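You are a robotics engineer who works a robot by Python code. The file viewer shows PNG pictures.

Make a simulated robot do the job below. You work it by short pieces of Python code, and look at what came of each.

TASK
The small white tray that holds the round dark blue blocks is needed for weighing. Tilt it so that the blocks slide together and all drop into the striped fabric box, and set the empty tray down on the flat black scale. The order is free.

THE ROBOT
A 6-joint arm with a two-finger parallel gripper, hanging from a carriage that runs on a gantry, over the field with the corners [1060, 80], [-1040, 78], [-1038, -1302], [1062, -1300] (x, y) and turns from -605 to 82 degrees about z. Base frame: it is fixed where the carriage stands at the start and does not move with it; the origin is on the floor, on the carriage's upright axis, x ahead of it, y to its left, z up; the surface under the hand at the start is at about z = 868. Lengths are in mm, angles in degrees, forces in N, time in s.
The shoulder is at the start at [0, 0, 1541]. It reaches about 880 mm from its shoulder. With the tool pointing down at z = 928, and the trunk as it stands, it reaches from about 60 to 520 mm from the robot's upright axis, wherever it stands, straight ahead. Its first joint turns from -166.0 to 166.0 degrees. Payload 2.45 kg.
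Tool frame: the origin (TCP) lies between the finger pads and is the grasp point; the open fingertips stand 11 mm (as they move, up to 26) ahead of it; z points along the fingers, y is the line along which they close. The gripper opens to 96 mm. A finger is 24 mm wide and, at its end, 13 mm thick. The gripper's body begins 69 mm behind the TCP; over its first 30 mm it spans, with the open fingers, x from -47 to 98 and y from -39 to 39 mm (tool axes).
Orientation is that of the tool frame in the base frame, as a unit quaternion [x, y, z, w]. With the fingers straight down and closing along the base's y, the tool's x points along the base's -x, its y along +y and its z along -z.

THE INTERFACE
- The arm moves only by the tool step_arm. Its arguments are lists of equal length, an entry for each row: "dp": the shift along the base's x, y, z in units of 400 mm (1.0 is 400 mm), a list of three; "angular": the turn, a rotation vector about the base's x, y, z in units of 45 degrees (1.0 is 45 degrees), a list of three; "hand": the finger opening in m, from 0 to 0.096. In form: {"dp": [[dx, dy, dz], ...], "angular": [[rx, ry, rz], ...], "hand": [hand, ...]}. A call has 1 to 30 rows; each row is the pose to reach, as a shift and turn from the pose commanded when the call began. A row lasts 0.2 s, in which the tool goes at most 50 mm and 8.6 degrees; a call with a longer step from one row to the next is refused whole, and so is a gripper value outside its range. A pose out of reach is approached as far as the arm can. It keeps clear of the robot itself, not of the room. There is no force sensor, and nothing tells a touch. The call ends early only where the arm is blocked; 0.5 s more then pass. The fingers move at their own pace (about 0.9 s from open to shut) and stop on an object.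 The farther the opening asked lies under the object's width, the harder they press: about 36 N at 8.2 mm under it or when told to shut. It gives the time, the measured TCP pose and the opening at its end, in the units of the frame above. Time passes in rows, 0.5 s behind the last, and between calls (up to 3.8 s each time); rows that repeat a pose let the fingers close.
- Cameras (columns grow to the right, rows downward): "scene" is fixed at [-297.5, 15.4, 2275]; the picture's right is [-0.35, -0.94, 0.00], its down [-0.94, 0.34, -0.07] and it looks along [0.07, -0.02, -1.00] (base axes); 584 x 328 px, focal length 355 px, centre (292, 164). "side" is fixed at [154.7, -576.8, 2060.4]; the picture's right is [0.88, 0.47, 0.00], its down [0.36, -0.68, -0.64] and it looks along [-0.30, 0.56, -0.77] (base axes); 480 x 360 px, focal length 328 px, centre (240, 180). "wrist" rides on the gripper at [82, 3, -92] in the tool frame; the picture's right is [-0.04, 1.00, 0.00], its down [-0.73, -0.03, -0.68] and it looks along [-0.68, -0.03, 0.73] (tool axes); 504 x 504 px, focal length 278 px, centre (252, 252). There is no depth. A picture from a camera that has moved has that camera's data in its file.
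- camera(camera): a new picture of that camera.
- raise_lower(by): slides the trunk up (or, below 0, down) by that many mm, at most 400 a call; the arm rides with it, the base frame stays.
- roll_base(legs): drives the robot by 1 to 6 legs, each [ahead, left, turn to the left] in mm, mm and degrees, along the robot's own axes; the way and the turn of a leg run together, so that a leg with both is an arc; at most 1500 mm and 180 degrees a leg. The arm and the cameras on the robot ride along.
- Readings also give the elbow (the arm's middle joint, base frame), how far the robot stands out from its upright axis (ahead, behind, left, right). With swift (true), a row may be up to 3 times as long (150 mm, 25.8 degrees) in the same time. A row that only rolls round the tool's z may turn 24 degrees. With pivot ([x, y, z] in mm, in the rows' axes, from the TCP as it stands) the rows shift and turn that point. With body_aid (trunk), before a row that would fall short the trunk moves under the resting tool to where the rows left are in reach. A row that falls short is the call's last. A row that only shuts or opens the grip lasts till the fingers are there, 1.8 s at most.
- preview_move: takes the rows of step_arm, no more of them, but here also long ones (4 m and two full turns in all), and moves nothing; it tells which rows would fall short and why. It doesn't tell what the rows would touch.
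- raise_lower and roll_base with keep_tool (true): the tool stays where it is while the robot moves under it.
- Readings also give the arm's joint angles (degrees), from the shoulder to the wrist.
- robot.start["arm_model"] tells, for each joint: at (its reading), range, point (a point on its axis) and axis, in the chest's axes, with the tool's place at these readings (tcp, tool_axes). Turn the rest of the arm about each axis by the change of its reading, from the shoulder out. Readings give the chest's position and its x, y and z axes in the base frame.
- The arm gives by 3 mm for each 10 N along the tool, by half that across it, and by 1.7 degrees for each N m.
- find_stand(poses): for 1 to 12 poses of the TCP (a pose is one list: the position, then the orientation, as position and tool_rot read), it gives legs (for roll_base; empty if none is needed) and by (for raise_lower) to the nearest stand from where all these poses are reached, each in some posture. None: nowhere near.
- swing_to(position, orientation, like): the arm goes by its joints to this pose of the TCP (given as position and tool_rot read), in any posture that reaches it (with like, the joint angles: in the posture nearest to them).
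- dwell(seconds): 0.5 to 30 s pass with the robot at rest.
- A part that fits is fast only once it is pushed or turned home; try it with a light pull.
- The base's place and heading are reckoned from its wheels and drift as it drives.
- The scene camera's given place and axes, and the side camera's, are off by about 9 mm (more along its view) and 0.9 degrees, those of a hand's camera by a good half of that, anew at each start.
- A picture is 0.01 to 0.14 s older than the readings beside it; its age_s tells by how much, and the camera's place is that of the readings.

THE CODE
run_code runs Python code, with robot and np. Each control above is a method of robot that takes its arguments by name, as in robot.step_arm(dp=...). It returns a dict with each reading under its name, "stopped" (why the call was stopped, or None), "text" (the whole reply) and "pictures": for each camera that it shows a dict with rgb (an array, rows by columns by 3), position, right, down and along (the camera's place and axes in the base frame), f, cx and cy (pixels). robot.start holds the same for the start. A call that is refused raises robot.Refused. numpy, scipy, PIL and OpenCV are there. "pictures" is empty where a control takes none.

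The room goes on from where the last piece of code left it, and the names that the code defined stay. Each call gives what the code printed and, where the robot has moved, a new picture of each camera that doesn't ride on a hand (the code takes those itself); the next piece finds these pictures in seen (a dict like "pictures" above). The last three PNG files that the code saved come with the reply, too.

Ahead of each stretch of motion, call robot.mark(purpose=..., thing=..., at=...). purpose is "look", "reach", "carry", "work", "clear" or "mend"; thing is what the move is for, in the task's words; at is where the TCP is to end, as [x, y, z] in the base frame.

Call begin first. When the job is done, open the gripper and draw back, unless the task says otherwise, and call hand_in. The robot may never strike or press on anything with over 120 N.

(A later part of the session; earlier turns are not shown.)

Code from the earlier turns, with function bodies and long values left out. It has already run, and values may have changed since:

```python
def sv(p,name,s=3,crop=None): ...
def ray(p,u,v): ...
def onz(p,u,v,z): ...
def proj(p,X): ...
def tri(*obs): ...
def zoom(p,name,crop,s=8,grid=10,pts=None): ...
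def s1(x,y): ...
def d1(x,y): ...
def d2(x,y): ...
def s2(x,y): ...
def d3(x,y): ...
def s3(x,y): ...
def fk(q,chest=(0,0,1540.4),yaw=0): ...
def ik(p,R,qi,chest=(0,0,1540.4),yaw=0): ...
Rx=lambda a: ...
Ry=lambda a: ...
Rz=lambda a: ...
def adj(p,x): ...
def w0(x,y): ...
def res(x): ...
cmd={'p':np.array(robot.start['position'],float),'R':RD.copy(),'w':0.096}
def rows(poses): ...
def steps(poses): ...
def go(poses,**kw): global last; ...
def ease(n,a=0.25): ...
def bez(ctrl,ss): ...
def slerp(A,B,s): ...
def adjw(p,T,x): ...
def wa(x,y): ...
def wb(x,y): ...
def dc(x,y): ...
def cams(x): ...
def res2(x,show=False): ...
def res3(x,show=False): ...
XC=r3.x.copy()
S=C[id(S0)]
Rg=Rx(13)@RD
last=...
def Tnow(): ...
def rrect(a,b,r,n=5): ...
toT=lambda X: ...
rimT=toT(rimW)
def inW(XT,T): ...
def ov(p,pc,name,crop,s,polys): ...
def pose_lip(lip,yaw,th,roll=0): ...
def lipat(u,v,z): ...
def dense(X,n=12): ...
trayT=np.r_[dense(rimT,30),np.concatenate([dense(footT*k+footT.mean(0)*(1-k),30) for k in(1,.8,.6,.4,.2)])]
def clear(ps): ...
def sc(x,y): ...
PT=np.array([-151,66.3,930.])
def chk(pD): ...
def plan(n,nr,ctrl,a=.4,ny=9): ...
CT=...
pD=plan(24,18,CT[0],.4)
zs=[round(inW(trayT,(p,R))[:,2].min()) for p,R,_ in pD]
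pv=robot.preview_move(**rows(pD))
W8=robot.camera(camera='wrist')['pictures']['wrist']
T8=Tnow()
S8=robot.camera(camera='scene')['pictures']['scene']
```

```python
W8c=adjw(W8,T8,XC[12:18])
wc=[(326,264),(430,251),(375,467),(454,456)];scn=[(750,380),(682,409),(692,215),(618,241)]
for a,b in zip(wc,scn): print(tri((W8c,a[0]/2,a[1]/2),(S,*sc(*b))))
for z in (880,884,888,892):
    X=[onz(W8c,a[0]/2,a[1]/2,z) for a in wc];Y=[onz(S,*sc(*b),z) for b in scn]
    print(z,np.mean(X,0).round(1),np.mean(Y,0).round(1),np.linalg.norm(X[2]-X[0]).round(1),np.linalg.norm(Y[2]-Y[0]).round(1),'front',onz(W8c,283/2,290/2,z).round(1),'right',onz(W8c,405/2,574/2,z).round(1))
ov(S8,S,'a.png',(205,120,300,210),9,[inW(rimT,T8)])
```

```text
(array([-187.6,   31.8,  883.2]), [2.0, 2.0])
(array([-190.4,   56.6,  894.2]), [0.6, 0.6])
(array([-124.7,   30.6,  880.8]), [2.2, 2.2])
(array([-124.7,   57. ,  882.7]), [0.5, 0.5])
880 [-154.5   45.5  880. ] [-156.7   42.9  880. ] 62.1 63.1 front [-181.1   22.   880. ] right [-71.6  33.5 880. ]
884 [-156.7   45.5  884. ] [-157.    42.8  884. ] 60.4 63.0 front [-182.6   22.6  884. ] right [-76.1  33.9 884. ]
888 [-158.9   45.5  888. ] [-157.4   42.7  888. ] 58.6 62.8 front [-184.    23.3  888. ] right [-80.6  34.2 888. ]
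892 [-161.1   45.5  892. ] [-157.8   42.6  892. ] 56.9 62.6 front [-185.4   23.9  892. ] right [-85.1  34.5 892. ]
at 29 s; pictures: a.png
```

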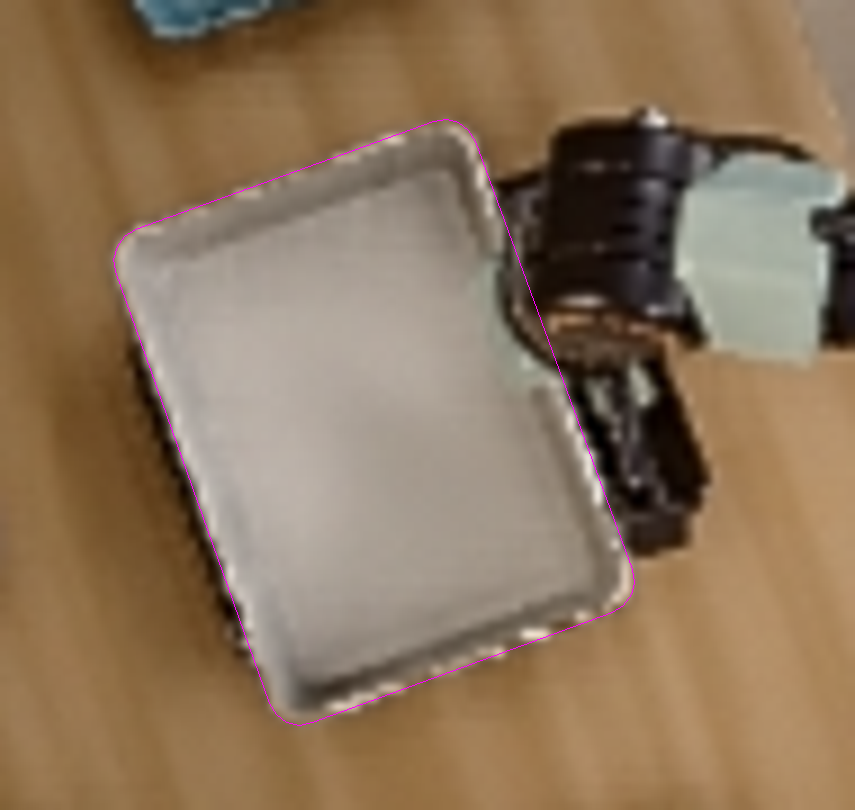

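```python
p0=cmd['p'].copy();p1=np.array([-151,66.3,917.2])
robot.mark(purpose='carry',thing='empty small white tray onto the flat black scale',at=p1.tolist())
go([(p0+(p1-p0)*s,Rg,0.0) for s in (.4,.8,1)])
W9=robot.camera(camera='wrist')['pictures']['wrist'];sv(W9,'wrist.png',2);T9=Tnow()
```

```text
stopped None pos [-151.7, 67.3, 918.3] err [-0.7  1.   1.1] rot err [ 0.33 -0.09 -0.24] w 2.7 q [-60.6, 9.3, 0.0, 75.4, 6.6, -73.3, 59.4] chest [-347.2, -325.9, 1541.0]
at 30 s; pictures: scene, side, wrist.png
```

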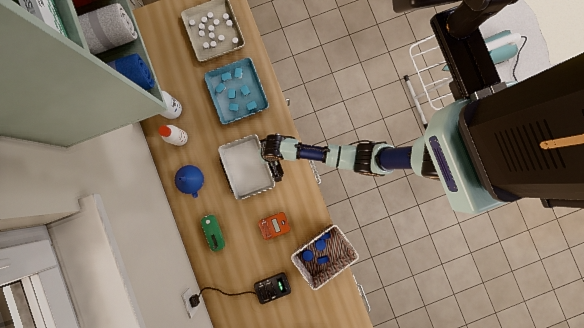

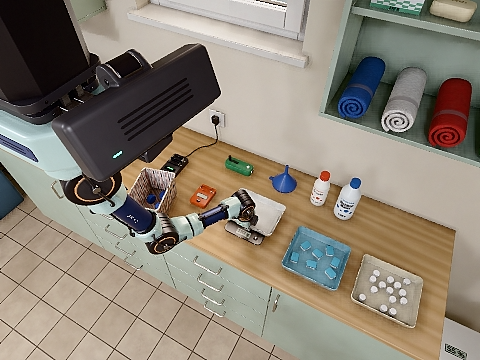

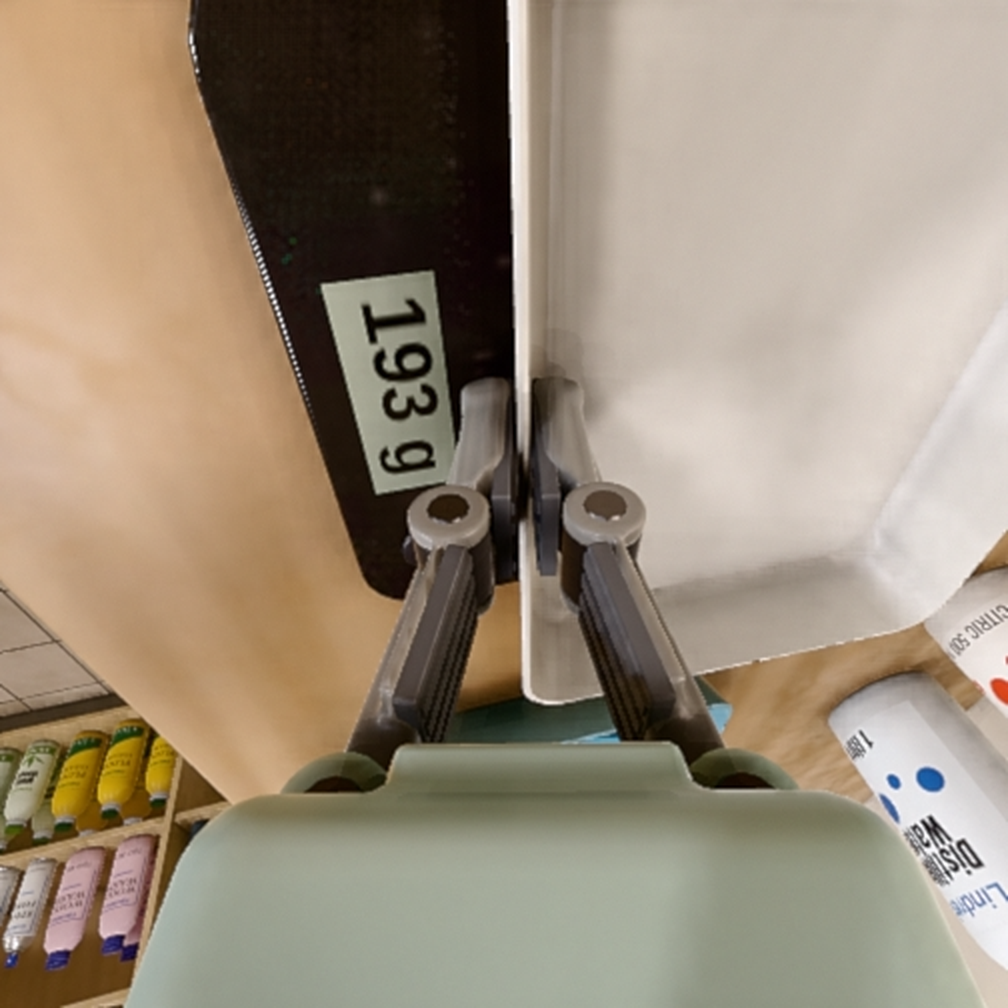

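```python
p0=cmd['p'].copy();ap=Rg[:,2]
ss=ease(7,.45)
pE=[(p0,Rg,0.018)]+[(p0-ap*140*s,Rg,0.018 if 140*s<40 else 0.096) for s in ss]
print(steps(pE))
robot.mark(purpose='clear',thing='empty small white tray on the flat black scale',at=pE[-1][0].round().tolist())
go(pE)
W10=robot.camera(camera='wrist')['pictures']['wrist'];sv(W10,'wrist.png',2)
Sf=robot.camera(camera='scene')['pictures']['scene'];Df=robot.camera(camera='side')['pictures']['side']
sv(Sf,'a.png',4,(120,0,400,328));sv(Df,'b.png',3)
```

```text
(np.float64(29.711236549653087), np.float64(0.0))
stopped None pos [-151.8, 33.1, 1054.4] err [-0.8 -1.7  0.8] rot err [ 0.33 -0.3  -0.38] w 96.0 q [-58.1, 5.1, 0.0, 106.5, 6.8, -100.0, 60.1] chest [-347.2, -325.9, 1540.9]
at 32 s; pictures: scene, side, wrist.png, a.png, b.png
```

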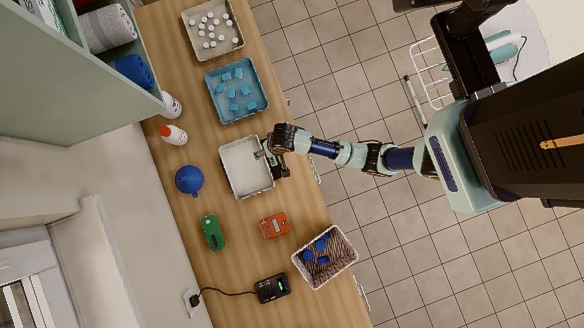

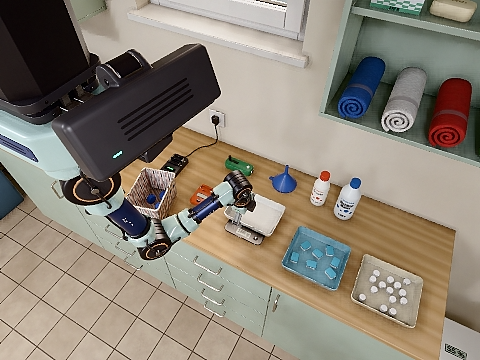

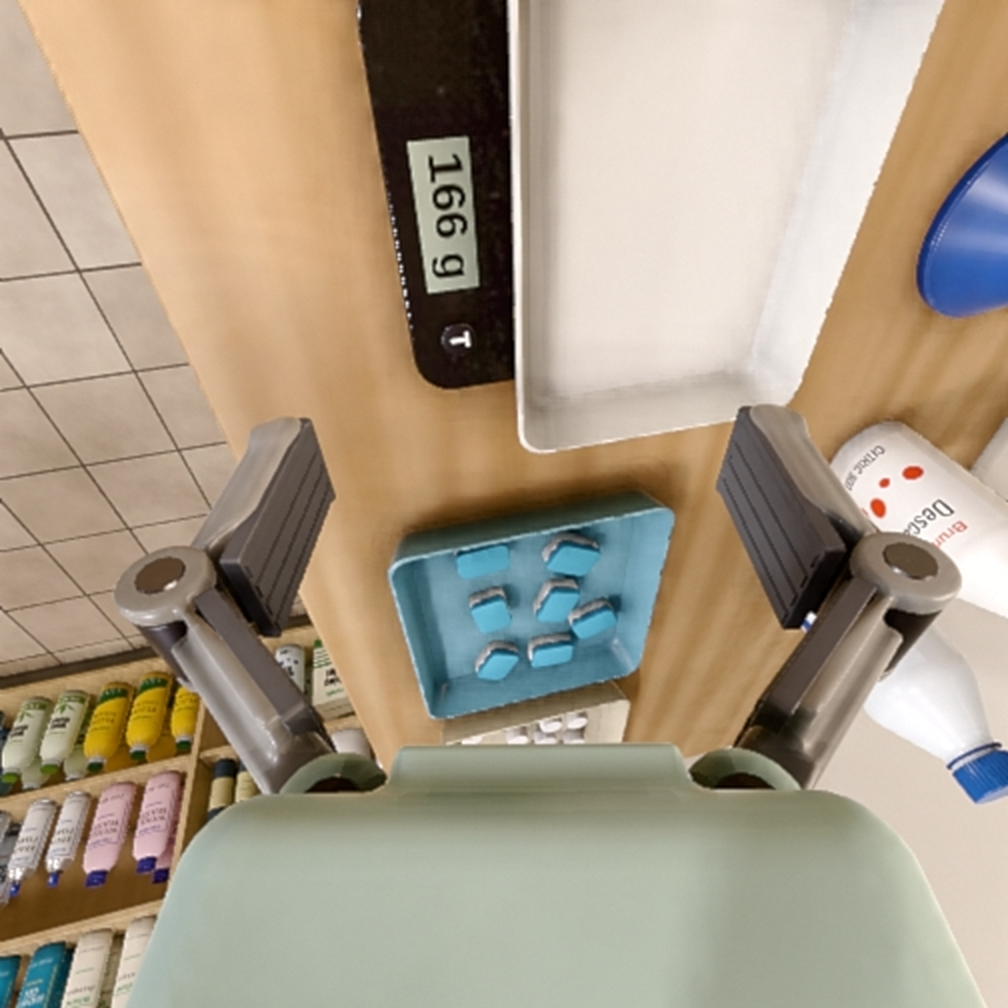

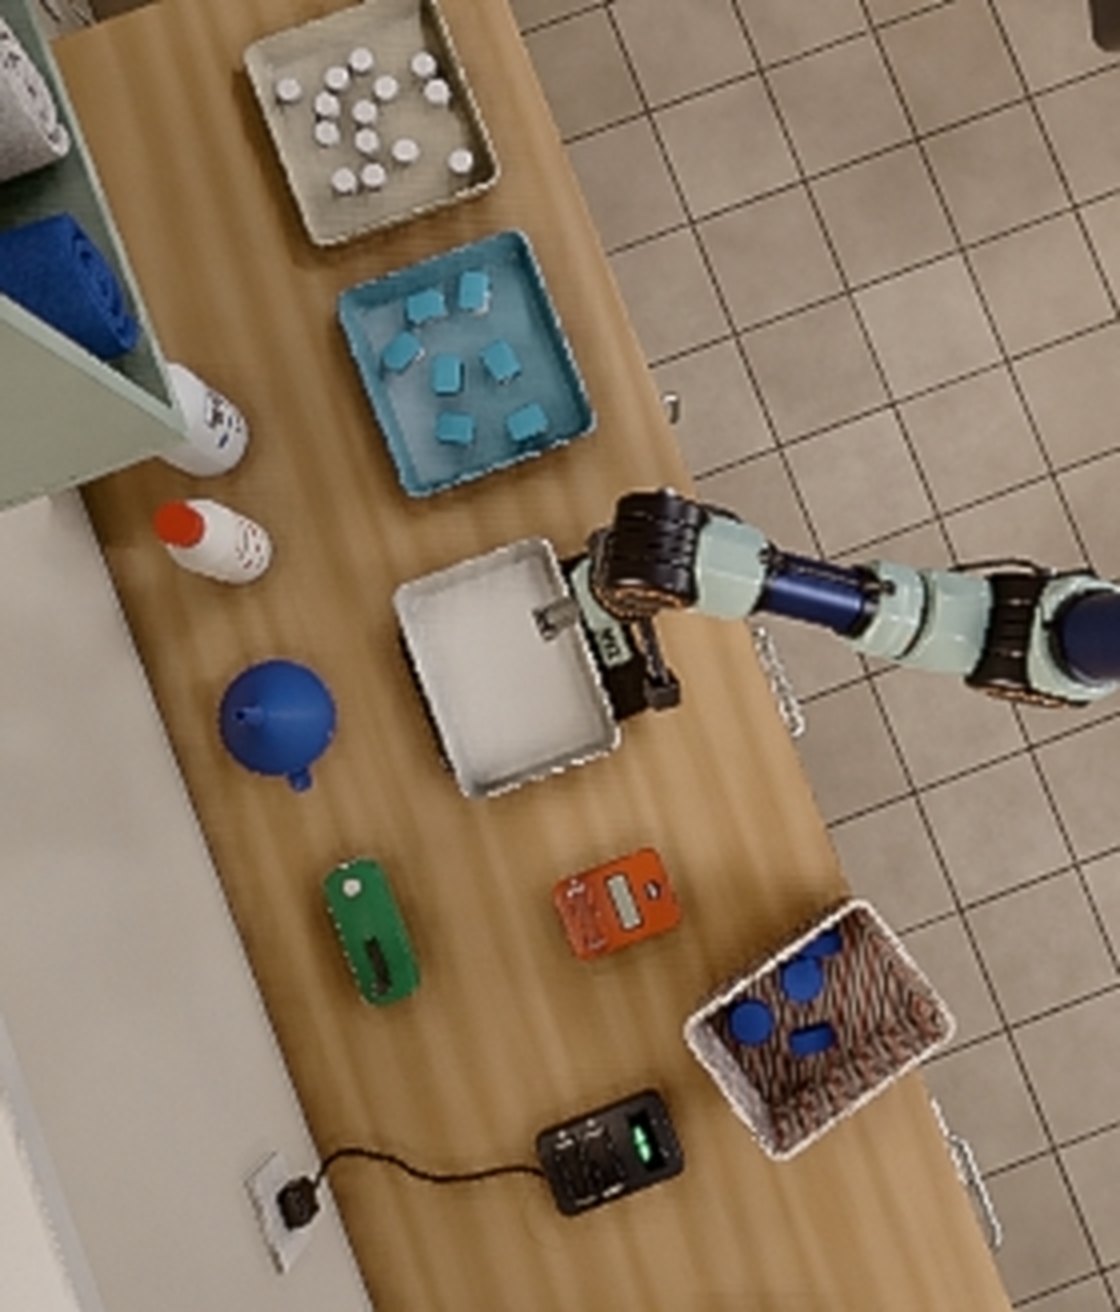

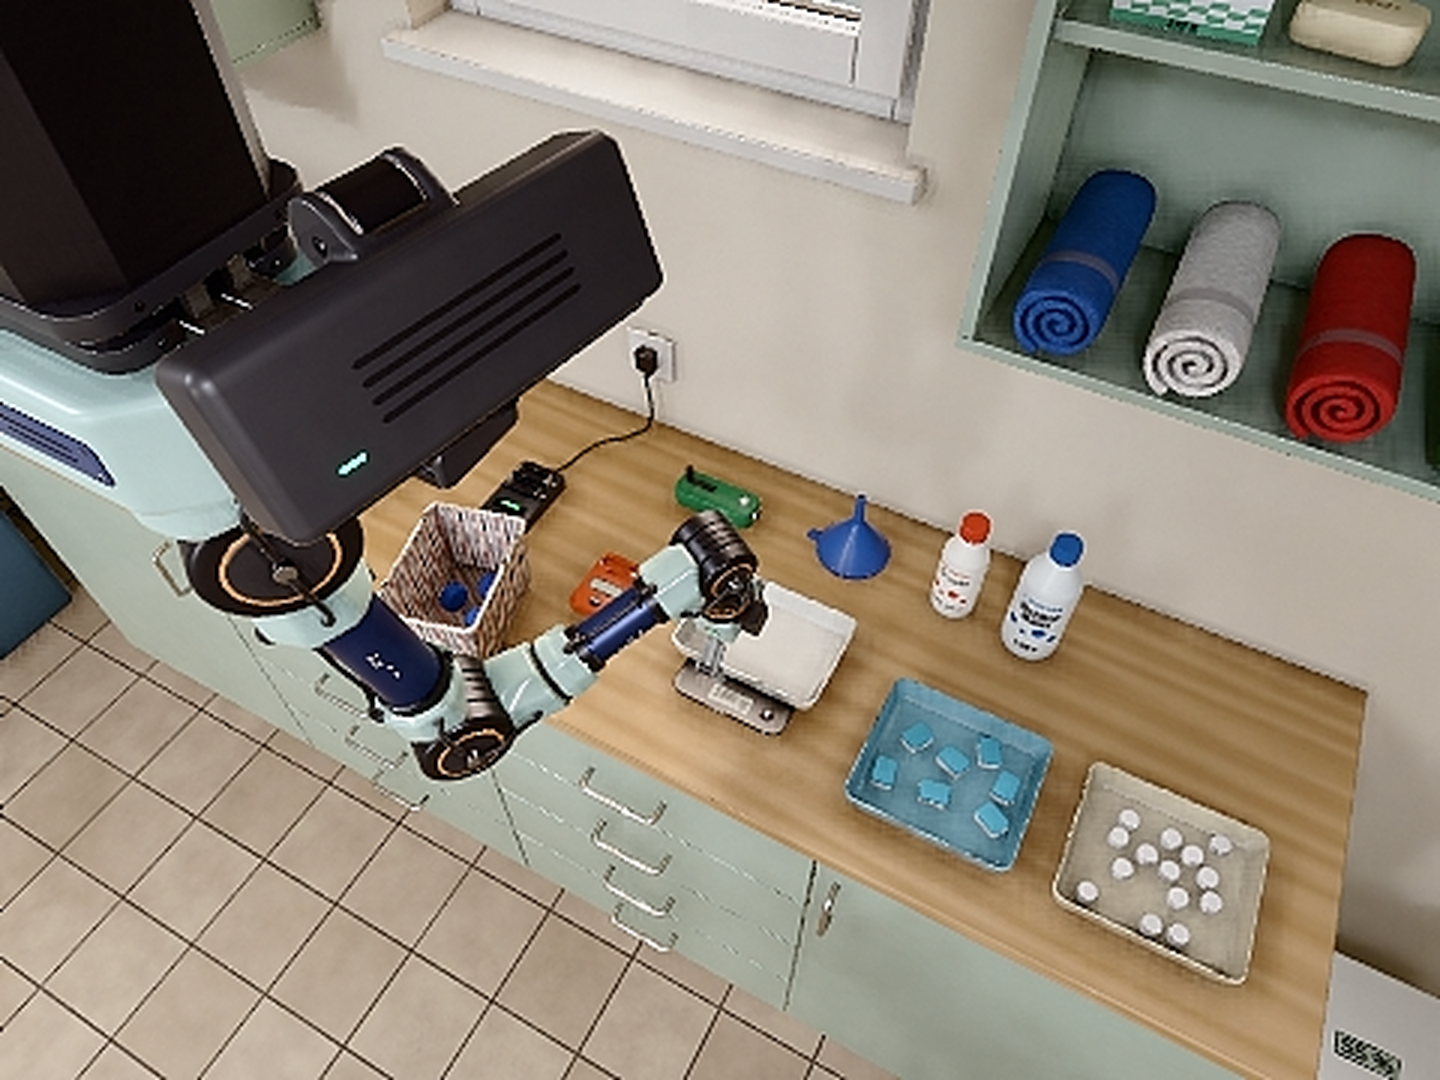

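Request:
hand_in()

```text
Handed in.
```

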